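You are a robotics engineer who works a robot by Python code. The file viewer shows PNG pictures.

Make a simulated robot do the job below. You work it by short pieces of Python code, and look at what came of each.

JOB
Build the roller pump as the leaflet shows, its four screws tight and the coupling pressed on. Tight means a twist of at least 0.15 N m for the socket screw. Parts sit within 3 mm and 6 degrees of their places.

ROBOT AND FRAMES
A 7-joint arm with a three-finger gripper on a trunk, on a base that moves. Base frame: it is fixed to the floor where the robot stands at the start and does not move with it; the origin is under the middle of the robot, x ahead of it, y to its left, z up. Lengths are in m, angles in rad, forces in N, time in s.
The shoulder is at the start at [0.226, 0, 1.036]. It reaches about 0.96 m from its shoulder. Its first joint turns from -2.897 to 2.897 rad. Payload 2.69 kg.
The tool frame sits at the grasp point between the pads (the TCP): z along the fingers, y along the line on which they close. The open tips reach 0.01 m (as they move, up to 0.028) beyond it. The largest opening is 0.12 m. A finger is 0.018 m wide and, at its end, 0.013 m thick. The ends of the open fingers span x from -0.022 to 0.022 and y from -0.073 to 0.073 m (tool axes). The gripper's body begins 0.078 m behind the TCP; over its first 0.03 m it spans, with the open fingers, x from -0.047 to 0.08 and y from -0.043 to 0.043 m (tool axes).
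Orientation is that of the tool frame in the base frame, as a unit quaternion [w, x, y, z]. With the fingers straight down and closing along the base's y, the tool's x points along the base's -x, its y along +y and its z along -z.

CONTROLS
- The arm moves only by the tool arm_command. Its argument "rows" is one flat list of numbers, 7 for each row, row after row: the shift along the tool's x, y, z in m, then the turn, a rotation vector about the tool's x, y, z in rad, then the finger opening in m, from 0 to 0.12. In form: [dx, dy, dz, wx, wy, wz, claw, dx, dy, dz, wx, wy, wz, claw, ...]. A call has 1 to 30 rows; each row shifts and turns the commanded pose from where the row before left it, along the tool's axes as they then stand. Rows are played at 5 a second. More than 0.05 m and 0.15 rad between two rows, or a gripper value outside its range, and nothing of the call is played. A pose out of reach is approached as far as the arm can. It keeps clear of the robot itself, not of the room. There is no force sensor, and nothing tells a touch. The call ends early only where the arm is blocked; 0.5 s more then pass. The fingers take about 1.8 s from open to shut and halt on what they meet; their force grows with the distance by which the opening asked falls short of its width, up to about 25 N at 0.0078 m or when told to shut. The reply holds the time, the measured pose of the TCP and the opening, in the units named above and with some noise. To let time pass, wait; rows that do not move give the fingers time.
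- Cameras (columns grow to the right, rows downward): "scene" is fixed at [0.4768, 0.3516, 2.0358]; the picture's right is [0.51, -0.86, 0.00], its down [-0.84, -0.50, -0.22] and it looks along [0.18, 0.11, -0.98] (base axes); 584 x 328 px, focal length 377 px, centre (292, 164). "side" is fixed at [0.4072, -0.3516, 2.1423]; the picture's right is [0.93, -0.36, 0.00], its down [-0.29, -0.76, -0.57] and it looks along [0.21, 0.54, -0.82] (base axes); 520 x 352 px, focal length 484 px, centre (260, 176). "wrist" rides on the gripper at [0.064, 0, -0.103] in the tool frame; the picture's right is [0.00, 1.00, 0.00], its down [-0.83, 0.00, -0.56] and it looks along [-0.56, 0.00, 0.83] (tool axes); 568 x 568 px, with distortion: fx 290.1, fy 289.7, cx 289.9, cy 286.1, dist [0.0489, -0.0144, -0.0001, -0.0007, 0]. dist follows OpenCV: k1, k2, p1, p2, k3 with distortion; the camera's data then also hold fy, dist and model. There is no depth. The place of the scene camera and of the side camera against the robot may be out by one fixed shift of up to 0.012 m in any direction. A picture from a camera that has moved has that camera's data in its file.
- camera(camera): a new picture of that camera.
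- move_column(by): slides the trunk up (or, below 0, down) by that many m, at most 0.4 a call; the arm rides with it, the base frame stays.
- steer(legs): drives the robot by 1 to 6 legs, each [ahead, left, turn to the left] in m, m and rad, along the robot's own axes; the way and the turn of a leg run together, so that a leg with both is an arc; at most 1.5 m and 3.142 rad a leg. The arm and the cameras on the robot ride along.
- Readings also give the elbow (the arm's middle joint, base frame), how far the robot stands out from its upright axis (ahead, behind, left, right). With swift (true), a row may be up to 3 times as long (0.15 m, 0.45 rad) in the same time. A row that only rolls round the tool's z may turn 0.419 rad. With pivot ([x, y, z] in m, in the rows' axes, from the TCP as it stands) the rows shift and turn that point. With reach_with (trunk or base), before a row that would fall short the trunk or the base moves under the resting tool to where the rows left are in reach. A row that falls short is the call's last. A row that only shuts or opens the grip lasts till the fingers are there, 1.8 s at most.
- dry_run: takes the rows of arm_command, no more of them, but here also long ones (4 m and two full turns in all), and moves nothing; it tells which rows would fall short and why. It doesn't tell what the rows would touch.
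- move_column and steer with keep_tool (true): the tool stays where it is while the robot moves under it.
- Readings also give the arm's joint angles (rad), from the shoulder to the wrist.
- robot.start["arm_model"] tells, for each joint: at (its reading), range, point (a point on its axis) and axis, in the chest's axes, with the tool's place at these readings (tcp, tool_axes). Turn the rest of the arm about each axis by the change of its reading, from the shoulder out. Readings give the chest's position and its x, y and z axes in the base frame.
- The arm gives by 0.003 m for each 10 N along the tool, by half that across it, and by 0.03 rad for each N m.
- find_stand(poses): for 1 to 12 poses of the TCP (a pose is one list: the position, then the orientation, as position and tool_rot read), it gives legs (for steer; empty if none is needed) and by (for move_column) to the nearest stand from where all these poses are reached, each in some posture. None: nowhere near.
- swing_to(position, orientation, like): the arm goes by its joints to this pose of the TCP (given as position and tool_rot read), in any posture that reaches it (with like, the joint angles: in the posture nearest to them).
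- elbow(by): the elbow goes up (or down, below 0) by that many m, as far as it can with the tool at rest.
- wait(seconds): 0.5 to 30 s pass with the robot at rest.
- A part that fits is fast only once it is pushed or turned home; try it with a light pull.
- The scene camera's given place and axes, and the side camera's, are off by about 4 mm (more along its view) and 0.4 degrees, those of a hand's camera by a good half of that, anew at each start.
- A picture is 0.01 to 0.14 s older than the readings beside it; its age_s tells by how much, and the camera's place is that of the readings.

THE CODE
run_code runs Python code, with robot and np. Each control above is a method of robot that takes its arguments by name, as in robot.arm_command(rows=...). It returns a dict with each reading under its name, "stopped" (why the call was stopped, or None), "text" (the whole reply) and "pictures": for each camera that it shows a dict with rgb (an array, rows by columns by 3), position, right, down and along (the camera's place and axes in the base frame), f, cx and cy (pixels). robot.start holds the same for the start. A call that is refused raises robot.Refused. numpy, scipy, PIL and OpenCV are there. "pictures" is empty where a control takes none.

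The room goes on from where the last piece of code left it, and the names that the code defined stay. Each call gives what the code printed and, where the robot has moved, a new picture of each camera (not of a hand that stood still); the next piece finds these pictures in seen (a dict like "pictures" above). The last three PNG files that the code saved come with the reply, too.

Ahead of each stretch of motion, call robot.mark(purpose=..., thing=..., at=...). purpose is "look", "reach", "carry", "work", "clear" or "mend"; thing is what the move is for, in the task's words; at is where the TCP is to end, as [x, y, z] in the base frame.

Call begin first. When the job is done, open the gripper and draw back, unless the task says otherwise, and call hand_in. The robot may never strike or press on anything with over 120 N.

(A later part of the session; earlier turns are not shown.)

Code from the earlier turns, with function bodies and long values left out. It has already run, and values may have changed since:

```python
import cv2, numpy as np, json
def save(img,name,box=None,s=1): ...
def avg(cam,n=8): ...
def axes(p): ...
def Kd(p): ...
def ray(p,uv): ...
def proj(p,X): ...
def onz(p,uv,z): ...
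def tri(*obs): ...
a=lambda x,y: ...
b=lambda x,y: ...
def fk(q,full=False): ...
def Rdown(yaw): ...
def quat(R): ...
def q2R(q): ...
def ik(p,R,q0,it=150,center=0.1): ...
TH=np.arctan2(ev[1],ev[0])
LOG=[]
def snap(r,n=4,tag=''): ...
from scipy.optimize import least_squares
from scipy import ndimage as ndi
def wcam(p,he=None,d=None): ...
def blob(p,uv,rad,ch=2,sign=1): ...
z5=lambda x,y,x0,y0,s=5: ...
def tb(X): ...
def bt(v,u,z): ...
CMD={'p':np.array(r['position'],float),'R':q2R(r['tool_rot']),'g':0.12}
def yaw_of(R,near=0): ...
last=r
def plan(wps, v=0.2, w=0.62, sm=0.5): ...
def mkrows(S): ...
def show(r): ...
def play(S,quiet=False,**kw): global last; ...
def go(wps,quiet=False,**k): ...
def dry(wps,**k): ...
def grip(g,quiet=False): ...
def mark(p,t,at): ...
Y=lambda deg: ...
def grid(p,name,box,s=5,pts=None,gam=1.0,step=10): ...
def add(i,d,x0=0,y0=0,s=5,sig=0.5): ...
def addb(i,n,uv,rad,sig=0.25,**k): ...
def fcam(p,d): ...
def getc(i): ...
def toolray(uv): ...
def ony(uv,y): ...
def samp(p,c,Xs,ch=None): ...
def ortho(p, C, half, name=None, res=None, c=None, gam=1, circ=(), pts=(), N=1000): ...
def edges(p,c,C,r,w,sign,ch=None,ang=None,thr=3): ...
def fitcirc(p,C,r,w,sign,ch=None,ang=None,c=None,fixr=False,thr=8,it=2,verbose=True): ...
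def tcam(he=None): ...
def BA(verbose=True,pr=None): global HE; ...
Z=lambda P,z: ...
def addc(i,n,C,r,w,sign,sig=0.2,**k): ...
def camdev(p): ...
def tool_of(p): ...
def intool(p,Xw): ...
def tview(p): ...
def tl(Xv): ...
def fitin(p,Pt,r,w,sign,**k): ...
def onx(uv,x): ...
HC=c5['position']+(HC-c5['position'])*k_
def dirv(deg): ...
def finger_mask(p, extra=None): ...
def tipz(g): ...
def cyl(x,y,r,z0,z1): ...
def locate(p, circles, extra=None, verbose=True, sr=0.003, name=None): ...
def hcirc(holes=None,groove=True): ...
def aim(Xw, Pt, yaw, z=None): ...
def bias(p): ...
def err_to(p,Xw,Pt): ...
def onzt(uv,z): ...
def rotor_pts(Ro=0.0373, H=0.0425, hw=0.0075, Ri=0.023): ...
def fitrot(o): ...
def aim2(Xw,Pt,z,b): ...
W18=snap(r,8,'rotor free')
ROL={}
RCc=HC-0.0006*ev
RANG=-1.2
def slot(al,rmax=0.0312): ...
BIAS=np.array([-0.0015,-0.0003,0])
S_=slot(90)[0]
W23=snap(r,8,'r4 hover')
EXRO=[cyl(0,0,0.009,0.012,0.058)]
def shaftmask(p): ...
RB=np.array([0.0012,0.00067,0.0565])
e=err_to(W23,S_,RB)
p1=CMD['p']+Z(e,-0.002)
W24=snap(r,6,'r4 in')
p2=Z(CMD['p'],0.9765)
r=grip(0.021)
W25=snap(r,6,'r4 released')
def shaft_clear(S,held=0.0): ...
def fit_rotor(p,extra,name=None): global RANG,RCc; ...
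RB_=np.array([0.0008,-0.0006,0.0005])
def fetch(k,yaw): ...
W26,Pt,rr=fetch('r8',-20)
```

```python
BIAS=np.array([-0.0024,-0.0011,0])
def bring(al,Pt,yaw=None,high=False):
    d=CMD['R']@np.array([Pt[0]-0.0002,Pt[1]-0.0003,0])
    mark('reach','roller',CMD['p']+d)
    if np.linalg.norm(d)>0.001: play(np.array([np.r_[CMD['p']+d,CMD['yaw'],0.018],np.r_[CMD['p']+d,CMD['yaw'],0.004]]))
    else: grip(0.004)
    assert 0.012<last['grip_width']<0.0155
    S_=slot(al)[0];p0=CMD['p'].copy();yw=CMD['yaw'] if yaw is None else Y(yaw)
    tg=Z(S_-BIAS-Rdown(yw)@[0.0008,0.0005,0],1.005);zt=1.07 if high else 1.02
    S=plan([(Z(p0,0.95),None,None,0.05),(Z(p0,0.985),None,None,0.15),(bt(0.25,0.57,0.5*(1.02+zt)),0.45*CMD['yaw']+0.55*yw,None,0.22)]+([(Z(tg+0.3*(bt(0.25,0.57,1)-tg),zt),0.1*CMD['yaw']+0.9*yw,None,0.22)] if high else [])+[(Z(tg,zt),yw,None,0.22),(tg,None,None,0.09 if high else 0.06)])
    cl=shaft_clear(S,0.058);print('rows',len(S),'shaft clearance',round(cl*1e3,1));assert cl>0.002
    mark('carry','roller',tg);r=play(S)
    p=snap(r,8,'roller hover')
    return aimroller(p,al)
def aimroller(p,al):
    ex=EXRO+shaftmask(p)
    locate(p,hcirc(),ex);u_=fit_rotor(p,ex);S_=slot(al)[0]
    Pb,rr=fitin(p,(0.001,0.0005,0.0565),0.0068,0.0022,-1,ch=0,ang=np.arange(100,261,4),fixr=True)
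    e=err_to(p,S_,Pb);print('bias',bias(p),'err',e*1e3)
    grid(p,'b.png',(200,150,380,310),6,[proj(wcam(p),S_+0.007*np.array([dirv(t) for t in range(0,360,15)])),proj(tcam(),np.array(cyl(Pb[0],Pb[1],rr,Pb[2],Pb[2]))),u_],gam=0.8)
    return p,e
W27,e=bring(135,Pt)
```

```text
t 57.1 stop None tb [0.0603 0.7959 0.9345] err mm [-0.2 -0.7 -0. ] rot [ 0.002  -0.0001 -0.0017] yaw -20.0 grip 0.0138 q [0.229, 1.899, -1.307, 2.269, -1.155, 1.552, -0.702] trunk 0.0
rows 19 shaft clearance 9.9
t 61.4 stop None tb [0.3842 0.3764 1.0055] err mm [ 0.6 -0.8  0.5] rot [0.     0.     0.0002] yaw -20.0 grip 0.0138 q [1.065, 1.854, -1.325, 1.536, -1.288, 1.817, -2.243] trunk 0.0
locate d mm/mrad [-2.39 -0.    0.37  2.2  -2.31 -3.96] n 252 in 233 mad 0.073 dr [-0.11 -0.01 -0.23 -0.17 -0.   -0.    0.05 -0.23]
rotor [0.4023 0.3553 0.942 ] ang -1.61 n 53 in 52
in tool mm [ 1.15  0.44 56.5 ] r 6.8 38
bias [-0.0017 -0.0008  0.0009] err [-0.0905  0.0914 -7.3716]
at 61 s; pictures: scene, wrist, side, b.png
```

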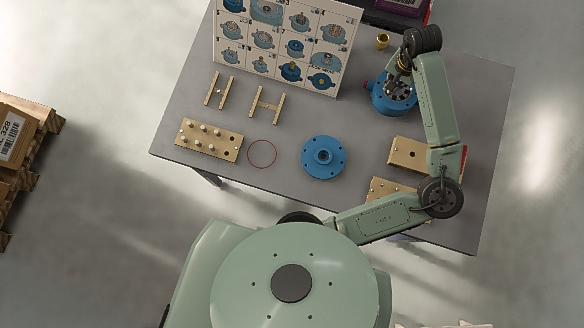

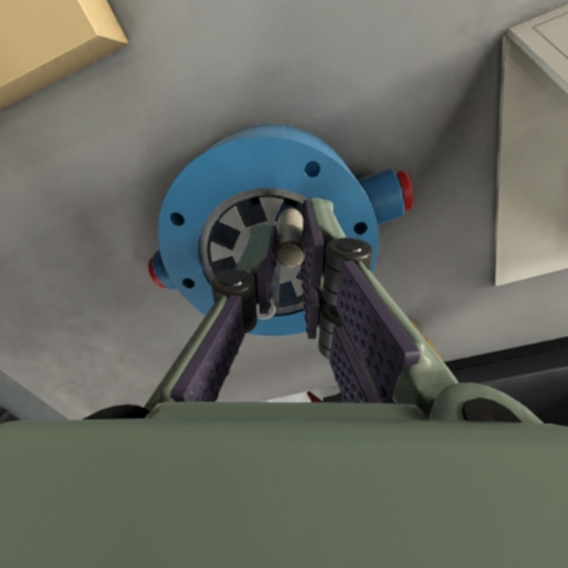

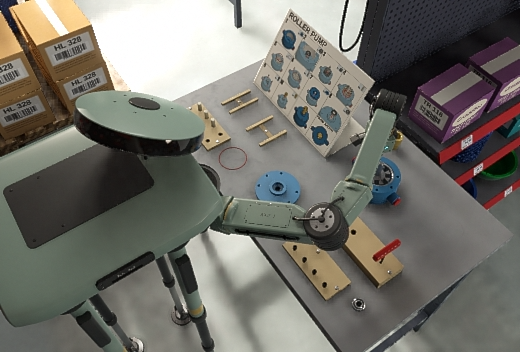

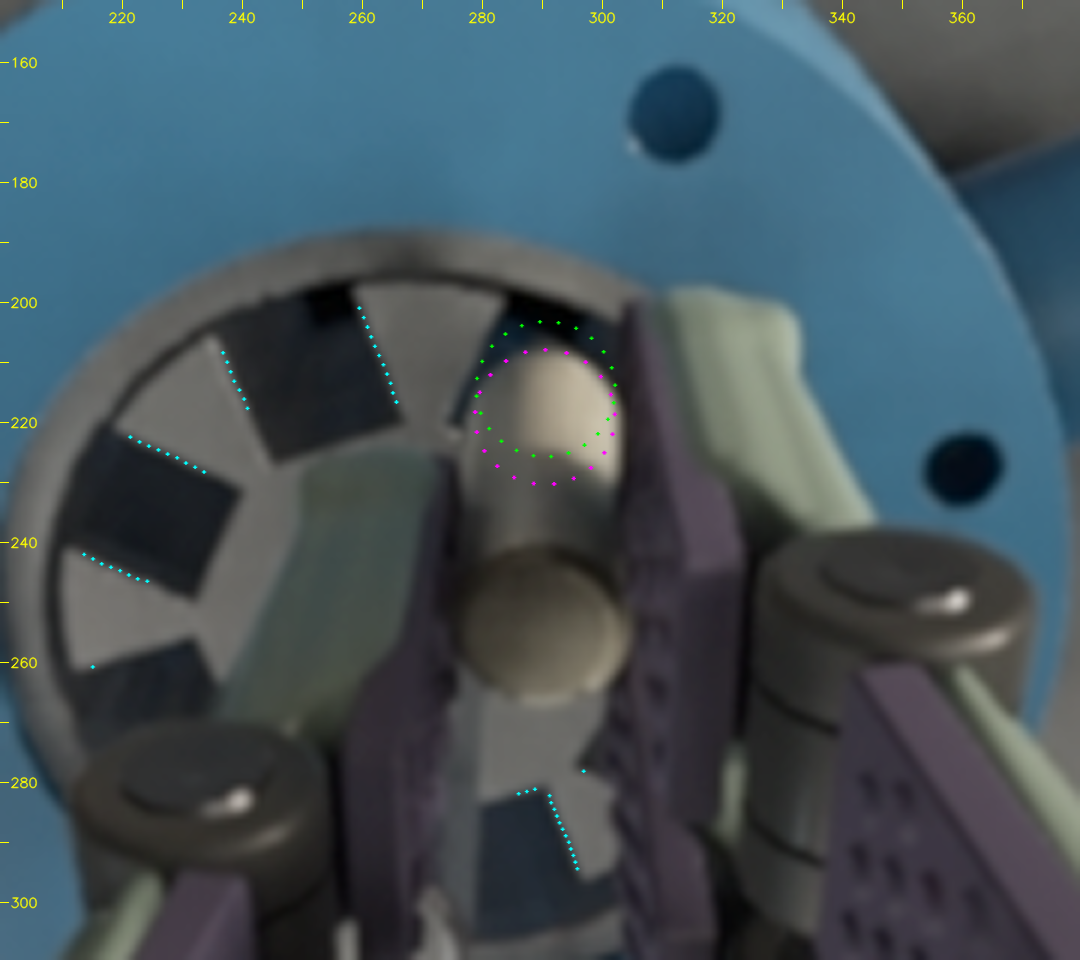

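```python
def toprow(p): return fitin(p,(0.0,0.0003,0.0155),0.0066,0.0022,0,ch=0,fixr=True)[0]
def insert(p,e,al):
    p1=CMD['p']+Z(e,-0.002);p2=Z(p1,0.9765)
    mark('carry','roller',p2)
    r=go([(p1,None,None,0.015),(Z(p1,0.993),None,None,0.025),(p2,None,None,0.04)],sm=0.2)
    q=snap(r,4,'roller in')
    A=p['rgb'][238:272,274:306].astype(np.float32).mean(2);B=q['rgb'][228:282,270:310].astype(np.float32).mean(2)
    cc=cv2.matchTemplate(B,A,cv2.TM_CCOEFF_NORMED);j=np.unravel_index(cc.argmax(),cc.shape);sh=(j[0]-10,j[1]-4)
    print('shift in hand px',sh,round(float(cc.max()),2))
    if abs(sh[0])>2 or r['position'][2]-p2[2]>0.003:
        grid(q,'b.png',(200,150,380,310),6,gam=0.8);print('NOT RELEASED');return None
    mark('clear','roller',p2);r=grip(0.021)
    q=snap(r,6,'roller released');ex=shaftmask(q);locate(q,hcirc(),ex);fit_rotor(q,ex)
    S_=slot(al)[0]
    grid(q,'c.png',(200,150,380,310),5,[proj(wcam(q),Z(S_,0.9405)+0.007*np.array([dirv(t) for t in range(0,360,15)]))],gam=0.7)
    return q
W28=insert(W27,e,135)
```

```text
t 63.0 stop None tb [0.3829 0.3775 0.9761] err mm [-0.8 -0.1 -0.4] rot [ 0.      0.     -0.0017] yaw -20.0 grip 0.0138 q [1.077, 1.813, -1.356, 1.581, -1.319, 1.778, -2.227] trunk 0.0
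shift in hand px (np.int64(0), np.int64(0)) 0.83
t 63.5 stop None tb [0.383  0.3774 0.9761] err mm [-0.7 -0.2 -0.4] rot [-0.002   0.0001 -0.0017] yaw -20.0 grip 0.0212 q [1.077, 1.813, -1.356, 1.581, -1.319, 1.778, -2.227] trunk 0.0
locate d mm/mrad [-1.16  0.02 -0.02  5.03 -1.05 -0.76] n 209 in 179 mad 0.085 dr [-0.07 -0.02 -0.   -0.    0.   -0.    0.01 -0.21]
rotor [0.4025 0.3553 0.942 ] ang -1.63 n 79 in 65
at 64 s; pictures: scene, wrist, side, c.png
```

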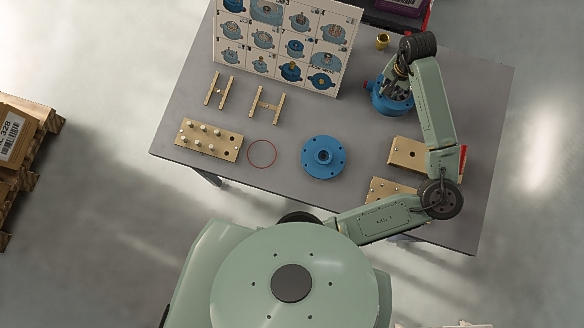

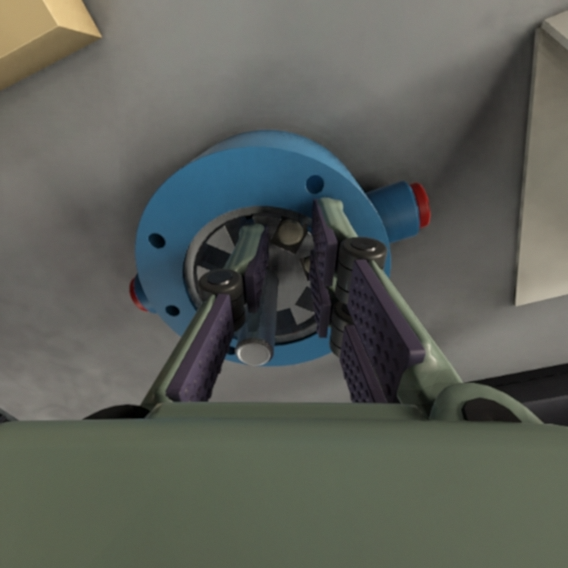

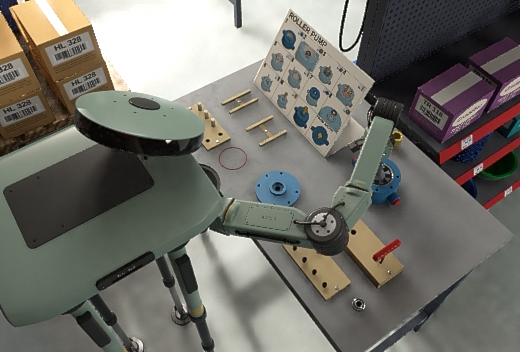

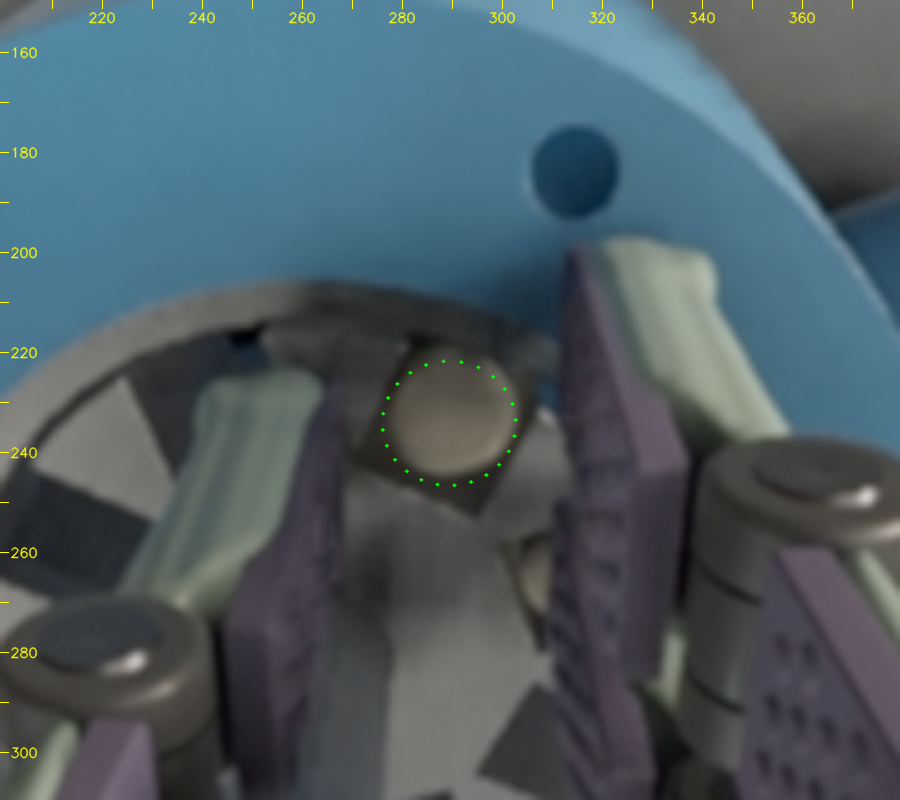

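```python
RB_=np.array([-0.0006,-0.0008,0.0005]);BIAS=np.array([-0.0021,-0.0008,0])
def pick_ok(p,Pt,rr):
    grid(p,'a.png',(230,180,350,300),4,[proj(tcam(),np.array(cyl(Pt[0],Pt[1],rr,Pt[2],Pt[2])))])
    assert 0.0056<rr<0.0071 and np.hypot(Pt[0],Pt[1])<0.0035
p,Pt,rr=fetch('r3',-25);pick_ok(p,Pt,rr)
p,e=bring(0,Pt,high=True)
```

```text
rows 21 shaft clearance 7.2
t 68.1 stop None tb [0.1097 0.8431 0.9325] err mm [-0.1  0.4 -2. ] rot [-0.0038  0.0024 -0.0049] yaw -25.0 grip 0.0235 q [0.136, 1.88, -1.382, 2.054, -1.208, 1.59, -0.745] trunk 0.0
in tool mm [-1.91 -1.82 15.5 ] r 6.24 61
t 68.9 stop None tb [0.1094 0.8413 0.9341] err mm [-1.7  1.1 -0.4] rot [-0.0038  0.0024 -0.0049] yaw -25.0 grip 0.0136 q [0.145, 1.878, -1.379, 2.059, -1.206, 1.59, -0.747] trunk 0.0
rows 23 shaft clearance 8.7
t 73.8 stop None tb [0.4352 0.3526 1.0048] err mm [-0.9 -1.5 -0.2] rot [-0.0038  0.0024 -0.0049] yaw -25.0 grip 0.0136 q [0.953, 1.869, -1.403, 1.286, -1.325, 1.812, -2.307] trunk 0.0
locate d mm/mrad [-2.84 -0.88  0.71  2.66 -1.09  0.11] n 413 in 401 mad 0.053 dr [-0.05  0.07 -0.09 -0.01  0.   -0.17  0.01 -0.16]
rotor [0.4019 0.3555 0.942 ] ang -1.44 n 200 in 180
in tool mm [ 1.61  0.84 56.5 ] r 6.8 38
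bias [-0.0037 -0.0024  0.0005] err [ 1.724   1.1962 -7.0063]
at 74 s; pictures: scene, wrist, side, a.png, b.png
```

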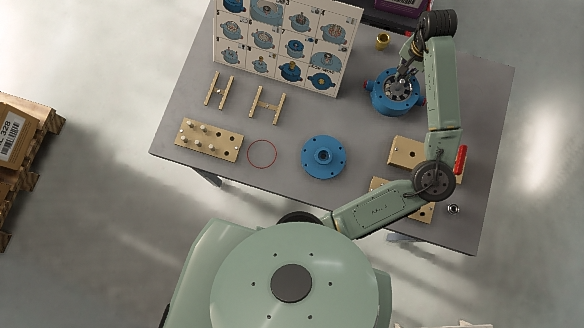

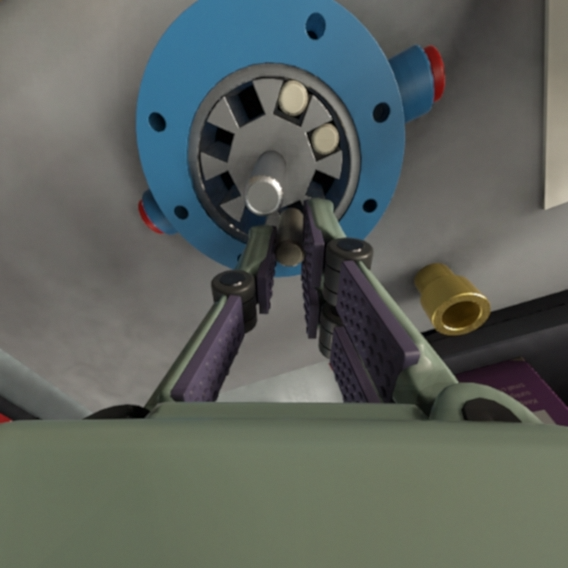

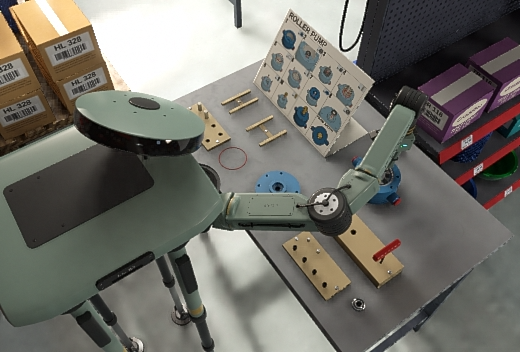

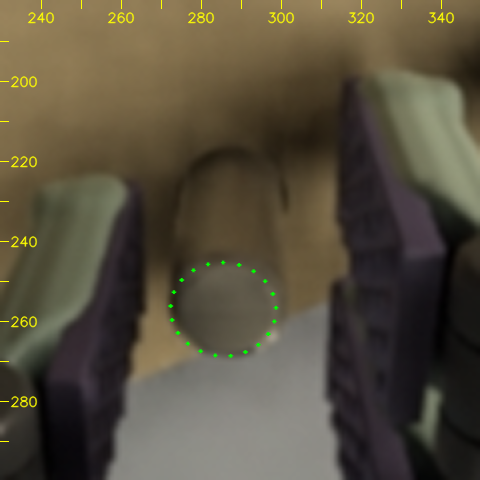

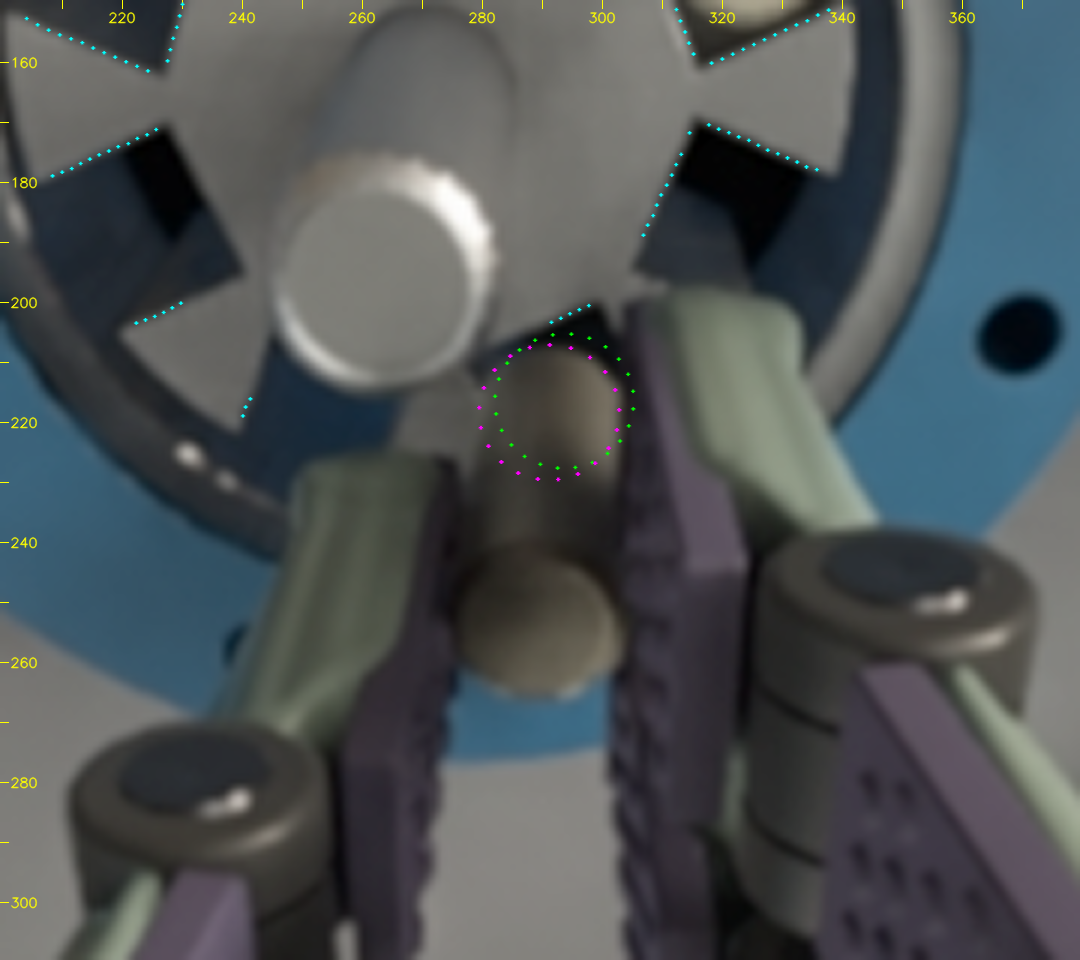

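```python
Wq=p
q=insert(p,e,0)
ortho(Wq,Z(HC,0.9405),0.048,'a.png',gam=0.8,circ=[(slot(90)[0],0.007),(slot(135)[0],0.007)],N=800);
```

```text
t 75.7 stop None tb [0.4377 0.3531 0.9735] err mm [-0.3 -1.7 -3. ] rot [-0.0038  0.0024 -0.0049] yaw -25.0 grip 0.0136 q [0.96, 1.829, -1.429, 1.323, -1.353, 1.772, -2.292] trunk 0.0
shift in hand px (np.int64(-6), np.int64(1)) 0.81
NOT RELEASED
at 76 s; pictures: scene, wrist, side, b.png, a.png
```

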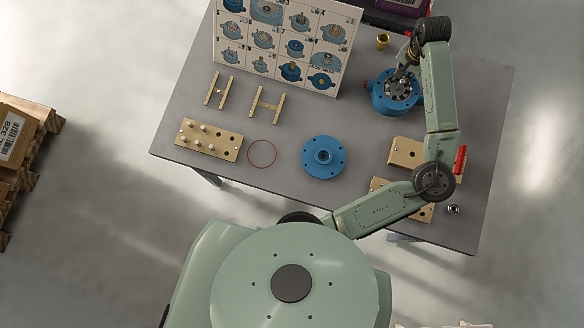

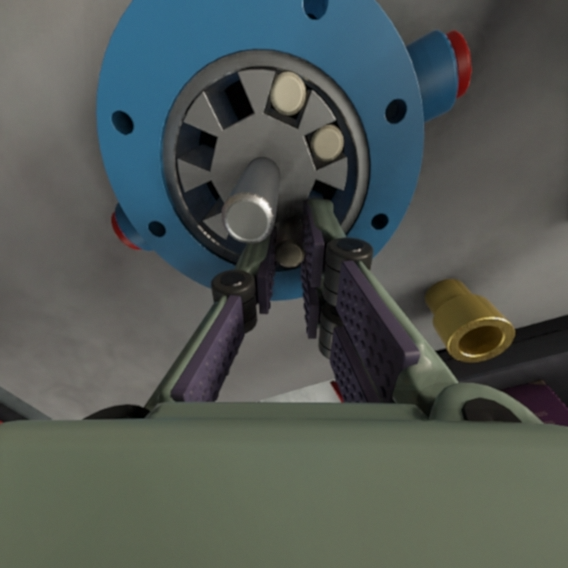

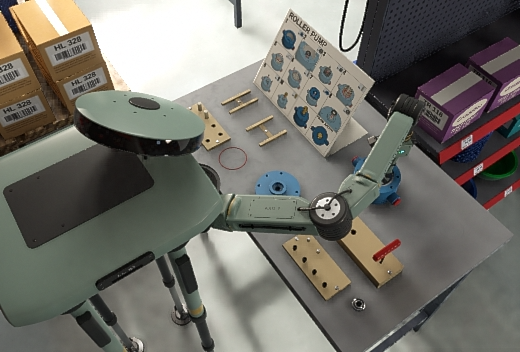

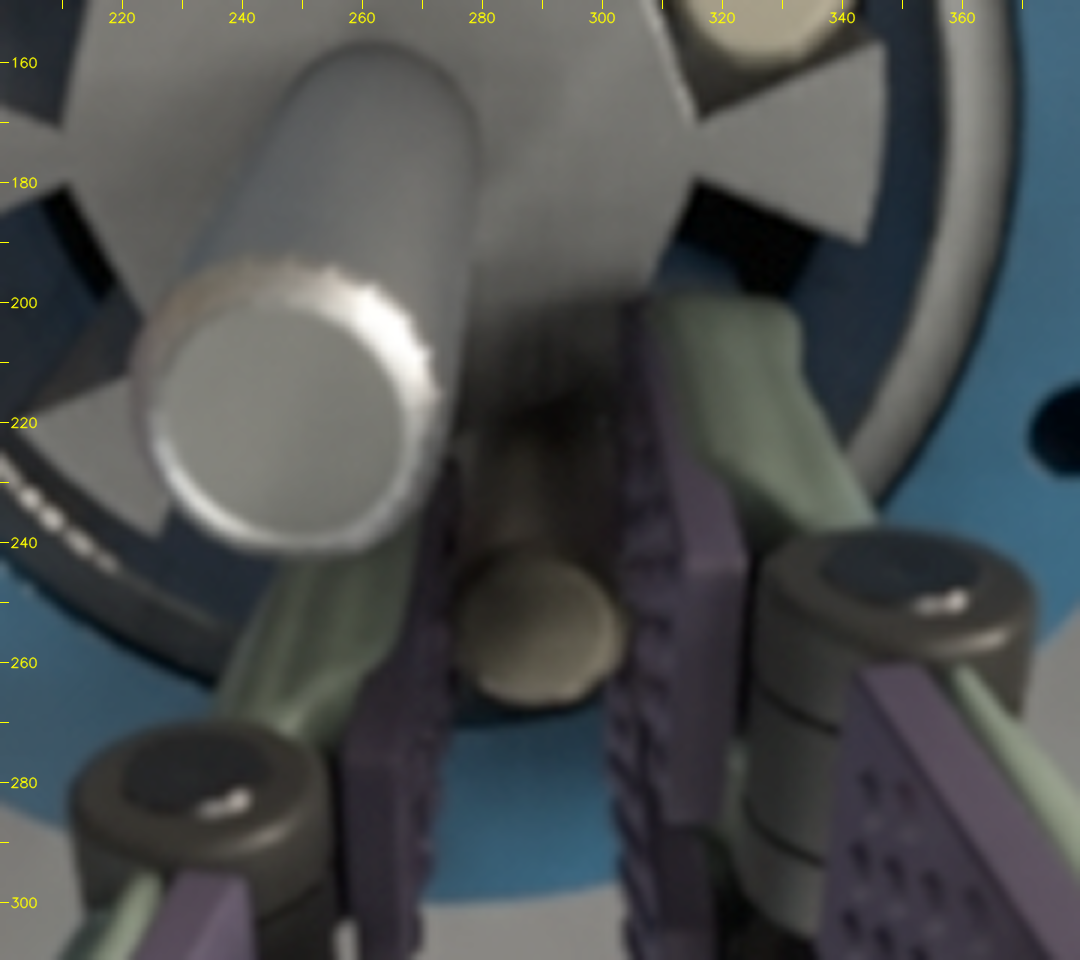

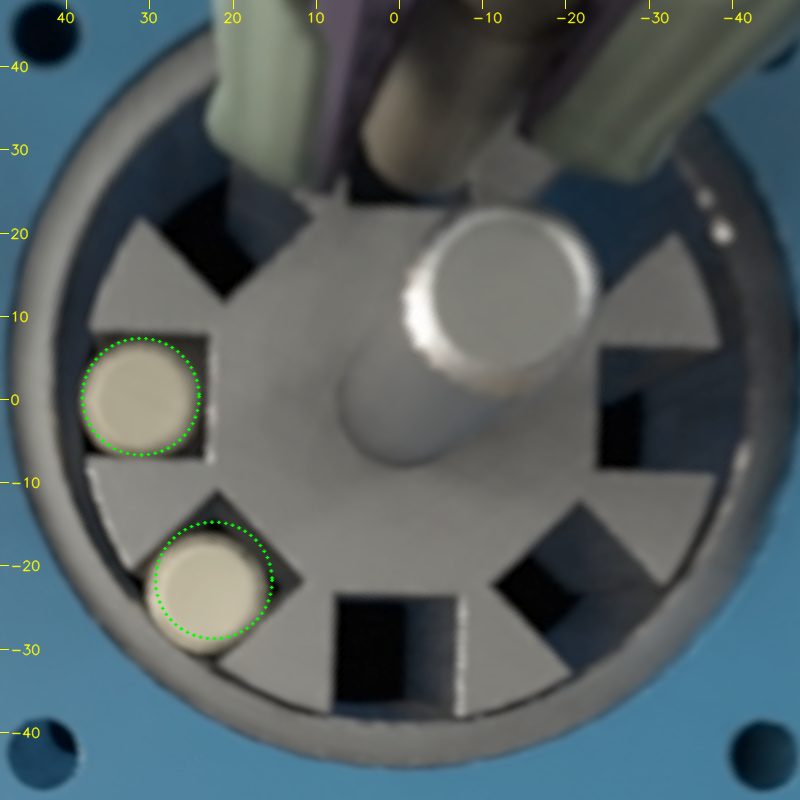

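```python
print(toprow(Wq),toprow(LOG[-1]))
def release(al):
    mark('clear','roller',CMD['p']);r=grip(0.021)
    q=snap(r,6,'roller released');ex=shaftmask(q);locate(q,hcirc(),ex);fit_rotor(q,ex)
    S_=slot(al)[0]
    grid(q,'c.png',(200,150,380,310),5,[proj(wcam(q),Z(S_,0.9405)+0.007*np.array([dirv(t) for t in range(0,360,15)]))],gam=0.6)
    return q
def insert(p,e,al):
    p1=CMD['p']+Z(e,-0.002);p2=Z(p1,0.9772)
    mark('carry','roller',p2)
    r=go([(p1,None,None,0.015),(Z(p1,0.993),None,None,0.025),(p2,None,None,0.04)],sm=0.2)
    q=snap(r,4,'roller in')
    sh=toprow(q)-toprow(p);print('shift in hand mm',sh*1e3)
    if np.linalg.norm(sh)>0.0015 or r['position'][2]-p2[2]>0.003:
        grid(q,'b.png',(200,150,380,310),6,gam=0.8);print('NOT RELEASED');return None
    return release(al)
q=release(0)
```

```text
in tool mm [-1.02  0.09 15.5 ] r 6.6 49
in tool mm [-0.9  -0.36 15.5 ] r 6.6 59
[-0.001   0.0001  0.0155] [-0.0009 -0.0004  0.0155]
t 76.2 stop None tb [0.4358 0.3542 0.9757] err mm [-2.4 -1.  -0.8] rot [-0.0038  0.0024 -0.0049] yaw -25.0 grip 0.0209 q [0.96, 1.831, -1.428, 1.325, -1.351, 1.772, -2.29] trunk 0.0
locate d mm/mrad [-1.11 -0.13  0.23  1.47 -2.09  0.23] n 377 in 365 mad 0.056 dr [-0.02  0.13 -0.03  0.04  0.   -0.11 -0.01 -0.19]
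rotor [0.4018 0.3554 0.942 ] ang -1.45 n 210 in 199
at 76 s; pictures: scene, wrist, side, c.png
```

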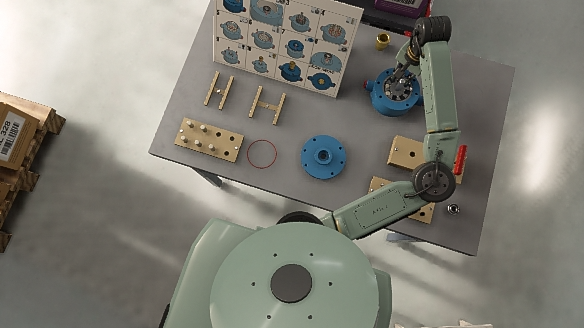

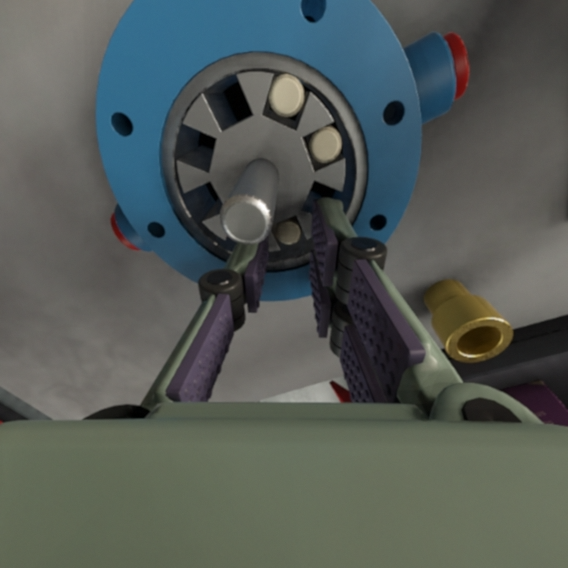

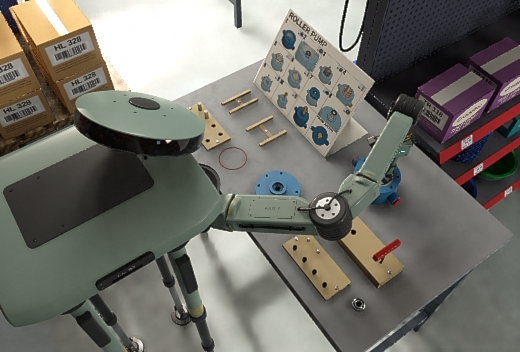

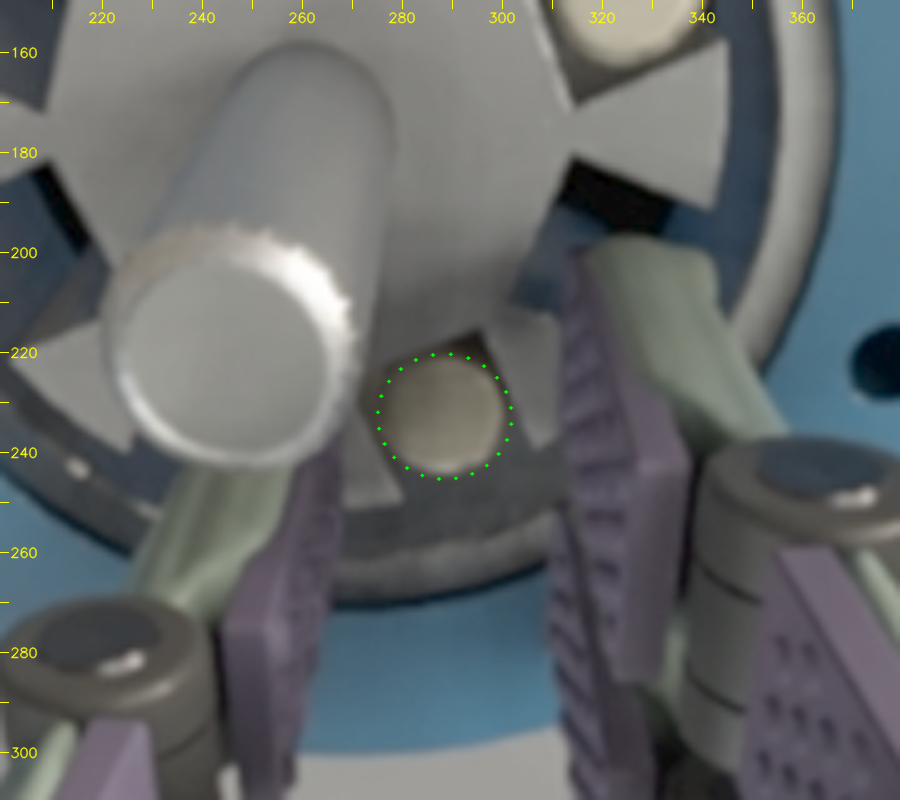

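```python
BIAS=np.array([-0.0028,-0.0013,0])
p,Pt,rr=fetch('r7',-70);pick_ok(p,Pt,rr)
p,e=bring(315,Pt,high=True)
```

```text
rows 22 shaft clearance 1.7
Traceback (most recent call last):
  File "code47", line 3, in <module>
    p,Pt,rr=fetch('r7',-70);pick_ok(p,Pt,rr)
            ~~~~~^^^^^^^^^^
  File "code41", line 40, in fetch
    cl=shaft_clear(S);print('rows',len(S),'shaft clearance',round(cl*1e3,1));assert cl>0.002
                                                                                    ^^^^^^^^
AssertionError
at 76 s; pictures: none, as the robot has not moved
```

```python
def leave_plan(mk):
    for zr in (1.045,1.055,1.065,1.075):
        S=mk(zr);cl=shaft_clear(S)
        if cl>0.005: break
    print('rows',len(S),'rise',zr,'shaft clearance',round(cl*1e3,1));assert cl>0.004
    return S
def fetch(k,yaw):
    p0=CMD['p'].copy();tg=Z(ROL[k]-RB_,0.9345)
    S=leave_plan(lambda zr:plan([(Z(p0,zr),None,None,0.15),(bt(0.26,0.56,zr-0.01),0.55*CMD['yaw']+0.45*Y(yaw),0.024,0.22),(Z(tg,0.985),Y(yaw),None,0.22),(Z(tg,0.96),None,None,0.12),(tg,None,None,0.07)]))
    mark('reach','roller',tg);r=play(S)
    p=snap(r,4,k+' pre')
    Pt,rr=fitin(p,(0,0.0003,0.0155),0.0063,0.002,0,ch=2)
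    return p,Pt,rr
p,Pt,rr=fetch('r7',-70);pick_ok(p,Pt,rr)
p,e=bring(315,Pt,high=True)
```

```text
rows 23 rise 1.055 shaft clearance 8.5
t 81.1 stop None tb [0.0592 0.8443 0.9334] err mm [-0.7  2.  -1.1] rot [-0.0008  0.0027 -0.0041] yaw -70.0 grip 0.0237 q [0.084, 1.897, -1.363, 2.142, -1.183, 1.562, 0.18] trunk 0.0
in tool mm [-0.38 -1.02 15.5 ] r 7.0 36
t 82.0 stop None tb [0.0589 0.8427 0.9335] err mm [ 0.1  1.6 -1. ] rot [-0.0008  0.0027 -0.0041] yaw -70.0 grip 0.0123 q [0.087, 1.897, -1.36, 2.145, -1.182, 1.562, 0.182] trunk 0.0
rows 24 shaft clearance 5.9
t 87.3 stop None tb [0.4236 0.33   1.0036] err mm [-1.9 -2.9 -1.4] rot [ 0.0001  0.0045 -0.0041] yaw -70.0 grip 0.0123 q [1.004, 1.862, -1.393, 1.306, -1.326, 1.813, -1.552] trunk 0.0
locate d mm/mrad [-1.77  0.31  0.92  0.92 -3.26 -1.47] n 381 in 378 mad 0.051 dr [-0.11  0.05 -0.    0.05  0.   -0.07  0.   -0.18]
rotor [0.4017 0.3554 0.942 ] ang -1.48 n 200 in 170
in tool mm [-0.75  0.35 56.5 ] r 6.8 35
bias [-0.0036 -0.0026 -0.0005] err [ 0.027   2.6856 -6.023 ]
at 87 s; pictures: scene, wrist, side, a.png, b.png
```

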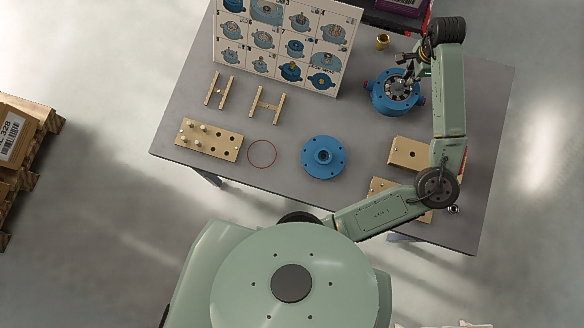

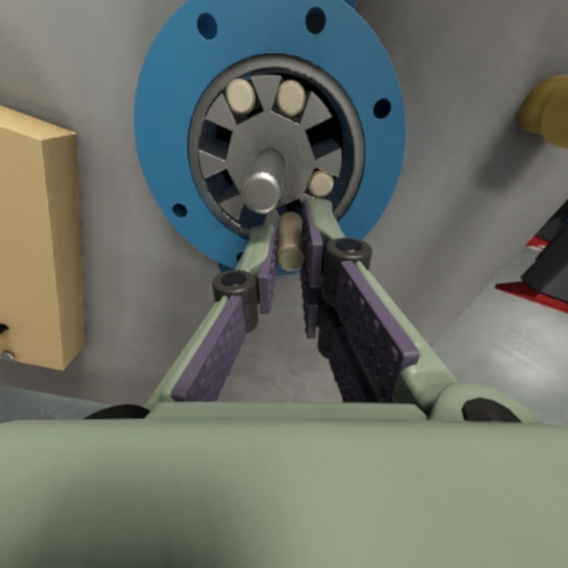

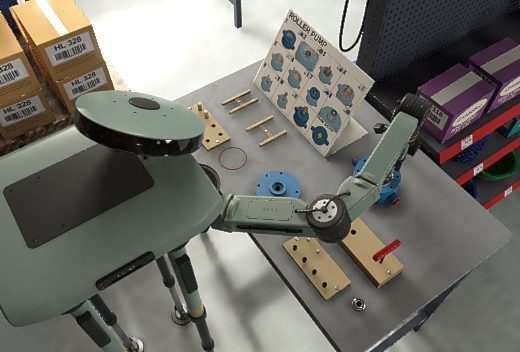

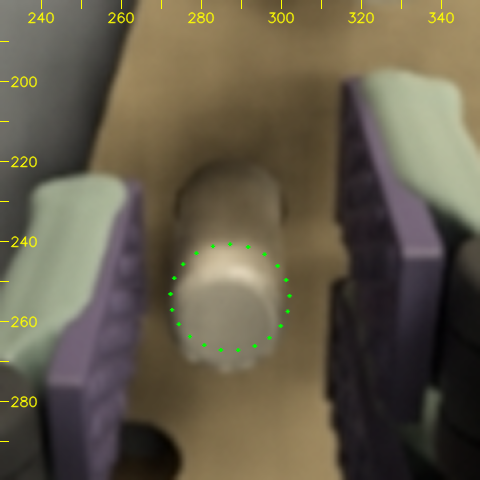

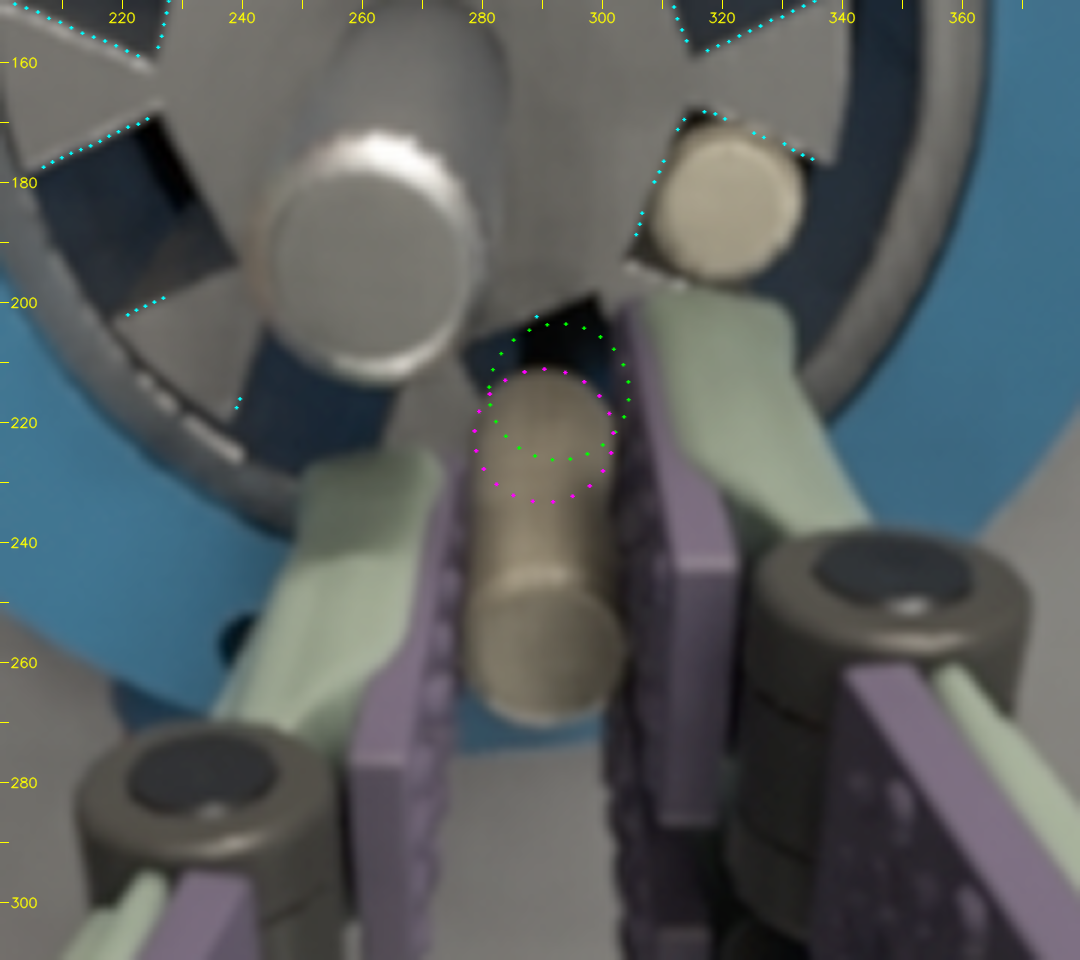

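```python
e=err_to(p,slot(315)[0],(0.0,0.00035,0.0545));print(e*1e3)
q=insert(p,e,315)
```

```text
[ 0.4317  2.0547 -8.0242]
t 88.8 stop None tb [0.4249 0.3325 0.9773] err mm [-1.6 -2.2  0.1] rot [-0.0035  0.0019 -0.0058] yaw -70.0 grip 0.0123 q [1.012, 1.827, -1.417, 1.346, -1.351, 1.777, -1.534] trunk 0.0
in tool mm [-2.6   0.24 15.5 ] r 6.6 57
in tool mm [-2.73  0.31 15.5 ] r 6.6 60
shift in hand mm [ 0.1269 -0.0651  0.    ]
t 89.4 stop None tb [0.425  0.3327 0.9774] err mm [-1.6 -2.   0.2] rot [ 0.      0.     -0.0041] yaw -70.0 grip 0.0204 q [1.012, 1.827, -1.417, 1.346, -1.351, 1.777, -1.534] trunk 0.0
locate d mm/mrad [-1.41 -0.3   0.09 -1.09 -0.94 -1.72] n 354 in 353 mad 0.052 dr [-0.07  0.08 -0.    0.09  0.   -0.   -0.01 -0.18]
rotor [0.4016 0.3554 0.942 ] ang -1.49 n 197 in 182
at 90 s; pictures: scene, wrist, side, c.png
```

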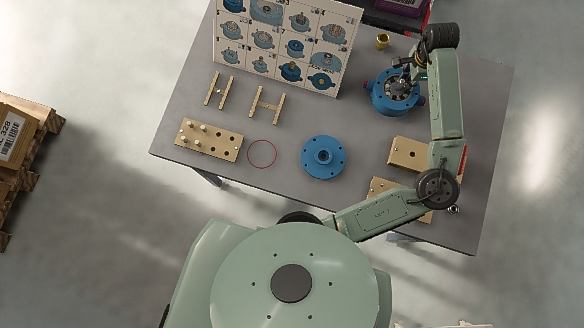

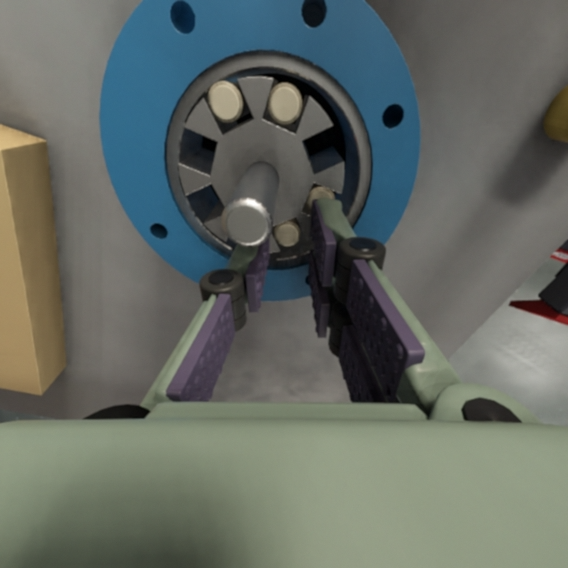

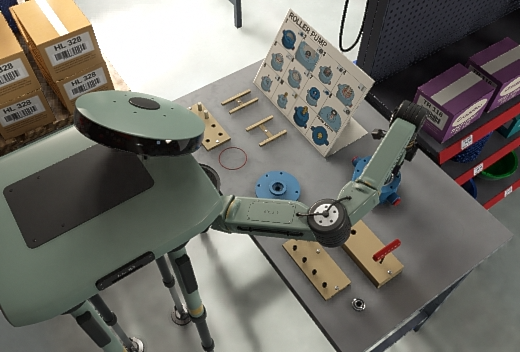

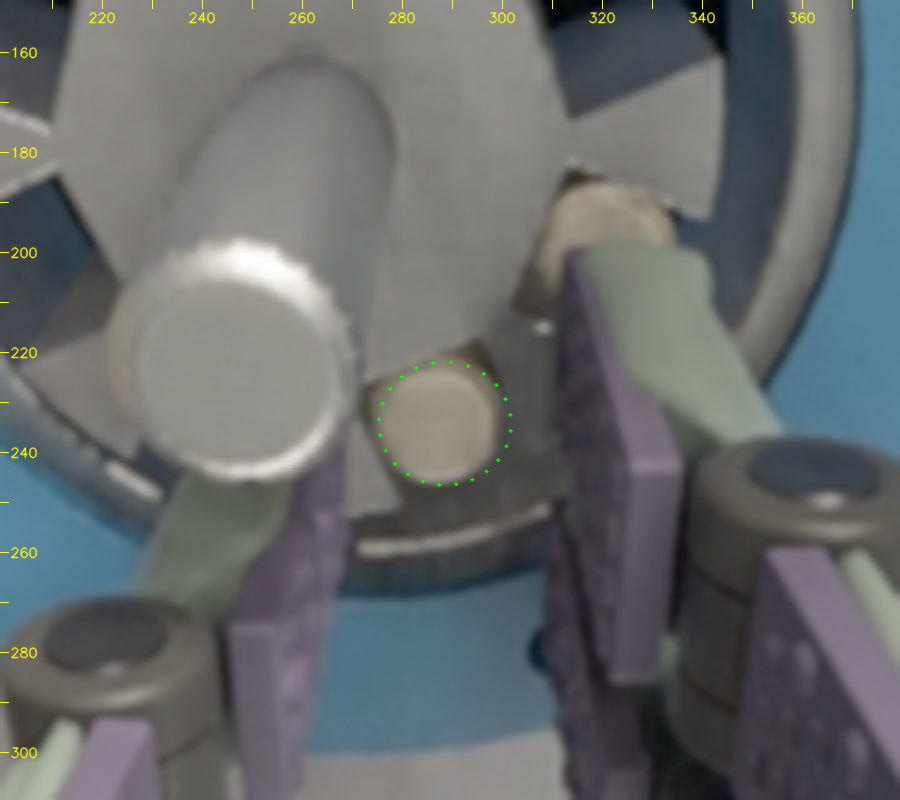

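```python
def coarse(p,z,r,span=0.004,ch=2,c0=(0,0)):
    q=tview(p);c=wcam(q);an=np.arange(0,6.28,0.15);best=None
    xs=np.arange(-span,span+1e-9,0.0004);XY=np.array([(c0[0]+x,c0[1]+y) for x in xs for y in xs])
    def ring(rr): return np.stack([XY[:,0,None]+rr*np.cos(an),XY[:,1,None]+rr*np.sin(an),np.full((len(XY),len(an)),z)],-1)@Rdown(TH).T
    sc=np.sqrt(np.abs(samp(q,c,ring(r+0.0005),ch)-samp(q,c,ring(r-0.0005),ch))).mean(1)
    return XY[np.argmax(sc)]
def pre(p):
    xy=coarse(p,0.0125,0.0061);return fitin(p,(xy[0],xy[1],0.0125),0.0061,0.001,0,ch=2,thr=3)
for p_ in [l for l in LOG if l['tag'].endswith(' pre') and l['tag'][1].isdigit()]: pre(p_)
def fetch(k,yaw):
    p0=CMD['p'].copy();tg=Z(ROL[k]-RB_,0.9345)
    S=leave_plan(lambda zr:plan([(Z(p0,zr),None,None,0.15),(bt(0.26,0.56,zr-0.01),0.55*CMD['yaw']+0.45*Y(yaw),0.024,0.22),(Z(tg,0.985),Y(yaw),None,0.22),(Z(tg,0.96),None,None,0.12),(tg,None,None,0.07)]))
    mark('reach','roller',tg);r=play(S)
    p=snap(r,4,k+' pre');return (p,*pre(p))
def aimroller(p,al):
    ex=EXRO+shaftmask(p)
    locate(p,hcirc(),ex);u_=fit_rotor(p,ex);S_=slot(al)[0]
    Pb,rr=fitin(p,(0.001,0.0005,0.055),0.0068,0.0025,-1,ch=0,ang=np.arange(100,261,4),fixr=True)
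    e=err_to(p,S_,Pb);print('bias',bias(p),'err',e*1e3)
    grid(p,'b.png',(200,150,380,310),6,[proj(wcam(p),S_+0.007*np.array([dirv(t) for t in range(0,360,15)])),proj(tcam(),np.array(cyl(Pb[0],Pb[1],rr,Pb[2],Pb[2]))),u_],gam=0.8)
    return p,e
RB_=np.array([-0.0006,0.0,0.0005]);BIAS=np.array([-0.003,-0.0015,0])
p,Pt,rr=fetch('r2',-110);pick_ok(p,Pt,rr)
p,e=bring(45,Pt)
```

```text
in tool mm [-0.21  0.3  12.5 ] r 5.99 75
in tool mm [-0.74  0.64 12.5 ] r 6.12 70
in tool mm [-0.16 -1.74 12.5 ] r 6.19 71
in tool mm [-2.48 -1.41 12.5 ] r 6.08 66
rows 23 rise 1.055 shaft clearance 6.2
t 94.4 stop None tb [0.1104 0.8874 0.9333] err mm [ 0.8  0.6 -1.2] rot [-0.003  -0.0027 -0.0041] yaw -110.0 grip 0.0237 q [0.007, 1.873, -1.424, 1.934, -1.237, 1.599, 0.742] trunk 0.0
in tool mm [ 0.85 -1.51 12.5 ] r 6.49 61
t 95.3 stop None tb [0.1086 0.8883 0.9351] err mm [0.5 0.2 0.6] rot [-0.003  -0.0027 -0.0041] yaw -110.0 grip 0.0129 q [0.003, 1.874, -1.424, 1.934, -1.237, 1.599, 0.747] trunk 0.0
rows 21 shaft clearance 6.1
t 99.9 stop None tb [0.425  0.3765 1.0051] err mm [-1.7 -0.9  0.1] rot [-0.0043 -0.0012 -0.0041] yaw -110.0 grip 0.0129 q [0.953, 1.841, -1.351, 1.365, -1.347, 1.834, -0.74] trunk 0.0
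locate d mm/mrad [-1.43 -0.6   0.1  -0.76 -1.47 -2.2 ] n 296 in 277 mad 0.076 dr [-0.   -0.13 -0.3  -0.04  0.   -0.09  0.07 -0.14]
rotor [0.401  0.3552 0.942 ] ang -1.66 n 54 in 46
in tool mm [-0.28  0.02 55.  ] r 6.8 41
bias [-0.0031 -0.0015  0.0002] err [ 0.0702  0.9839 -8.1985]
at 100 s; pictures: scene, wrist, side, a.png, b.png
```

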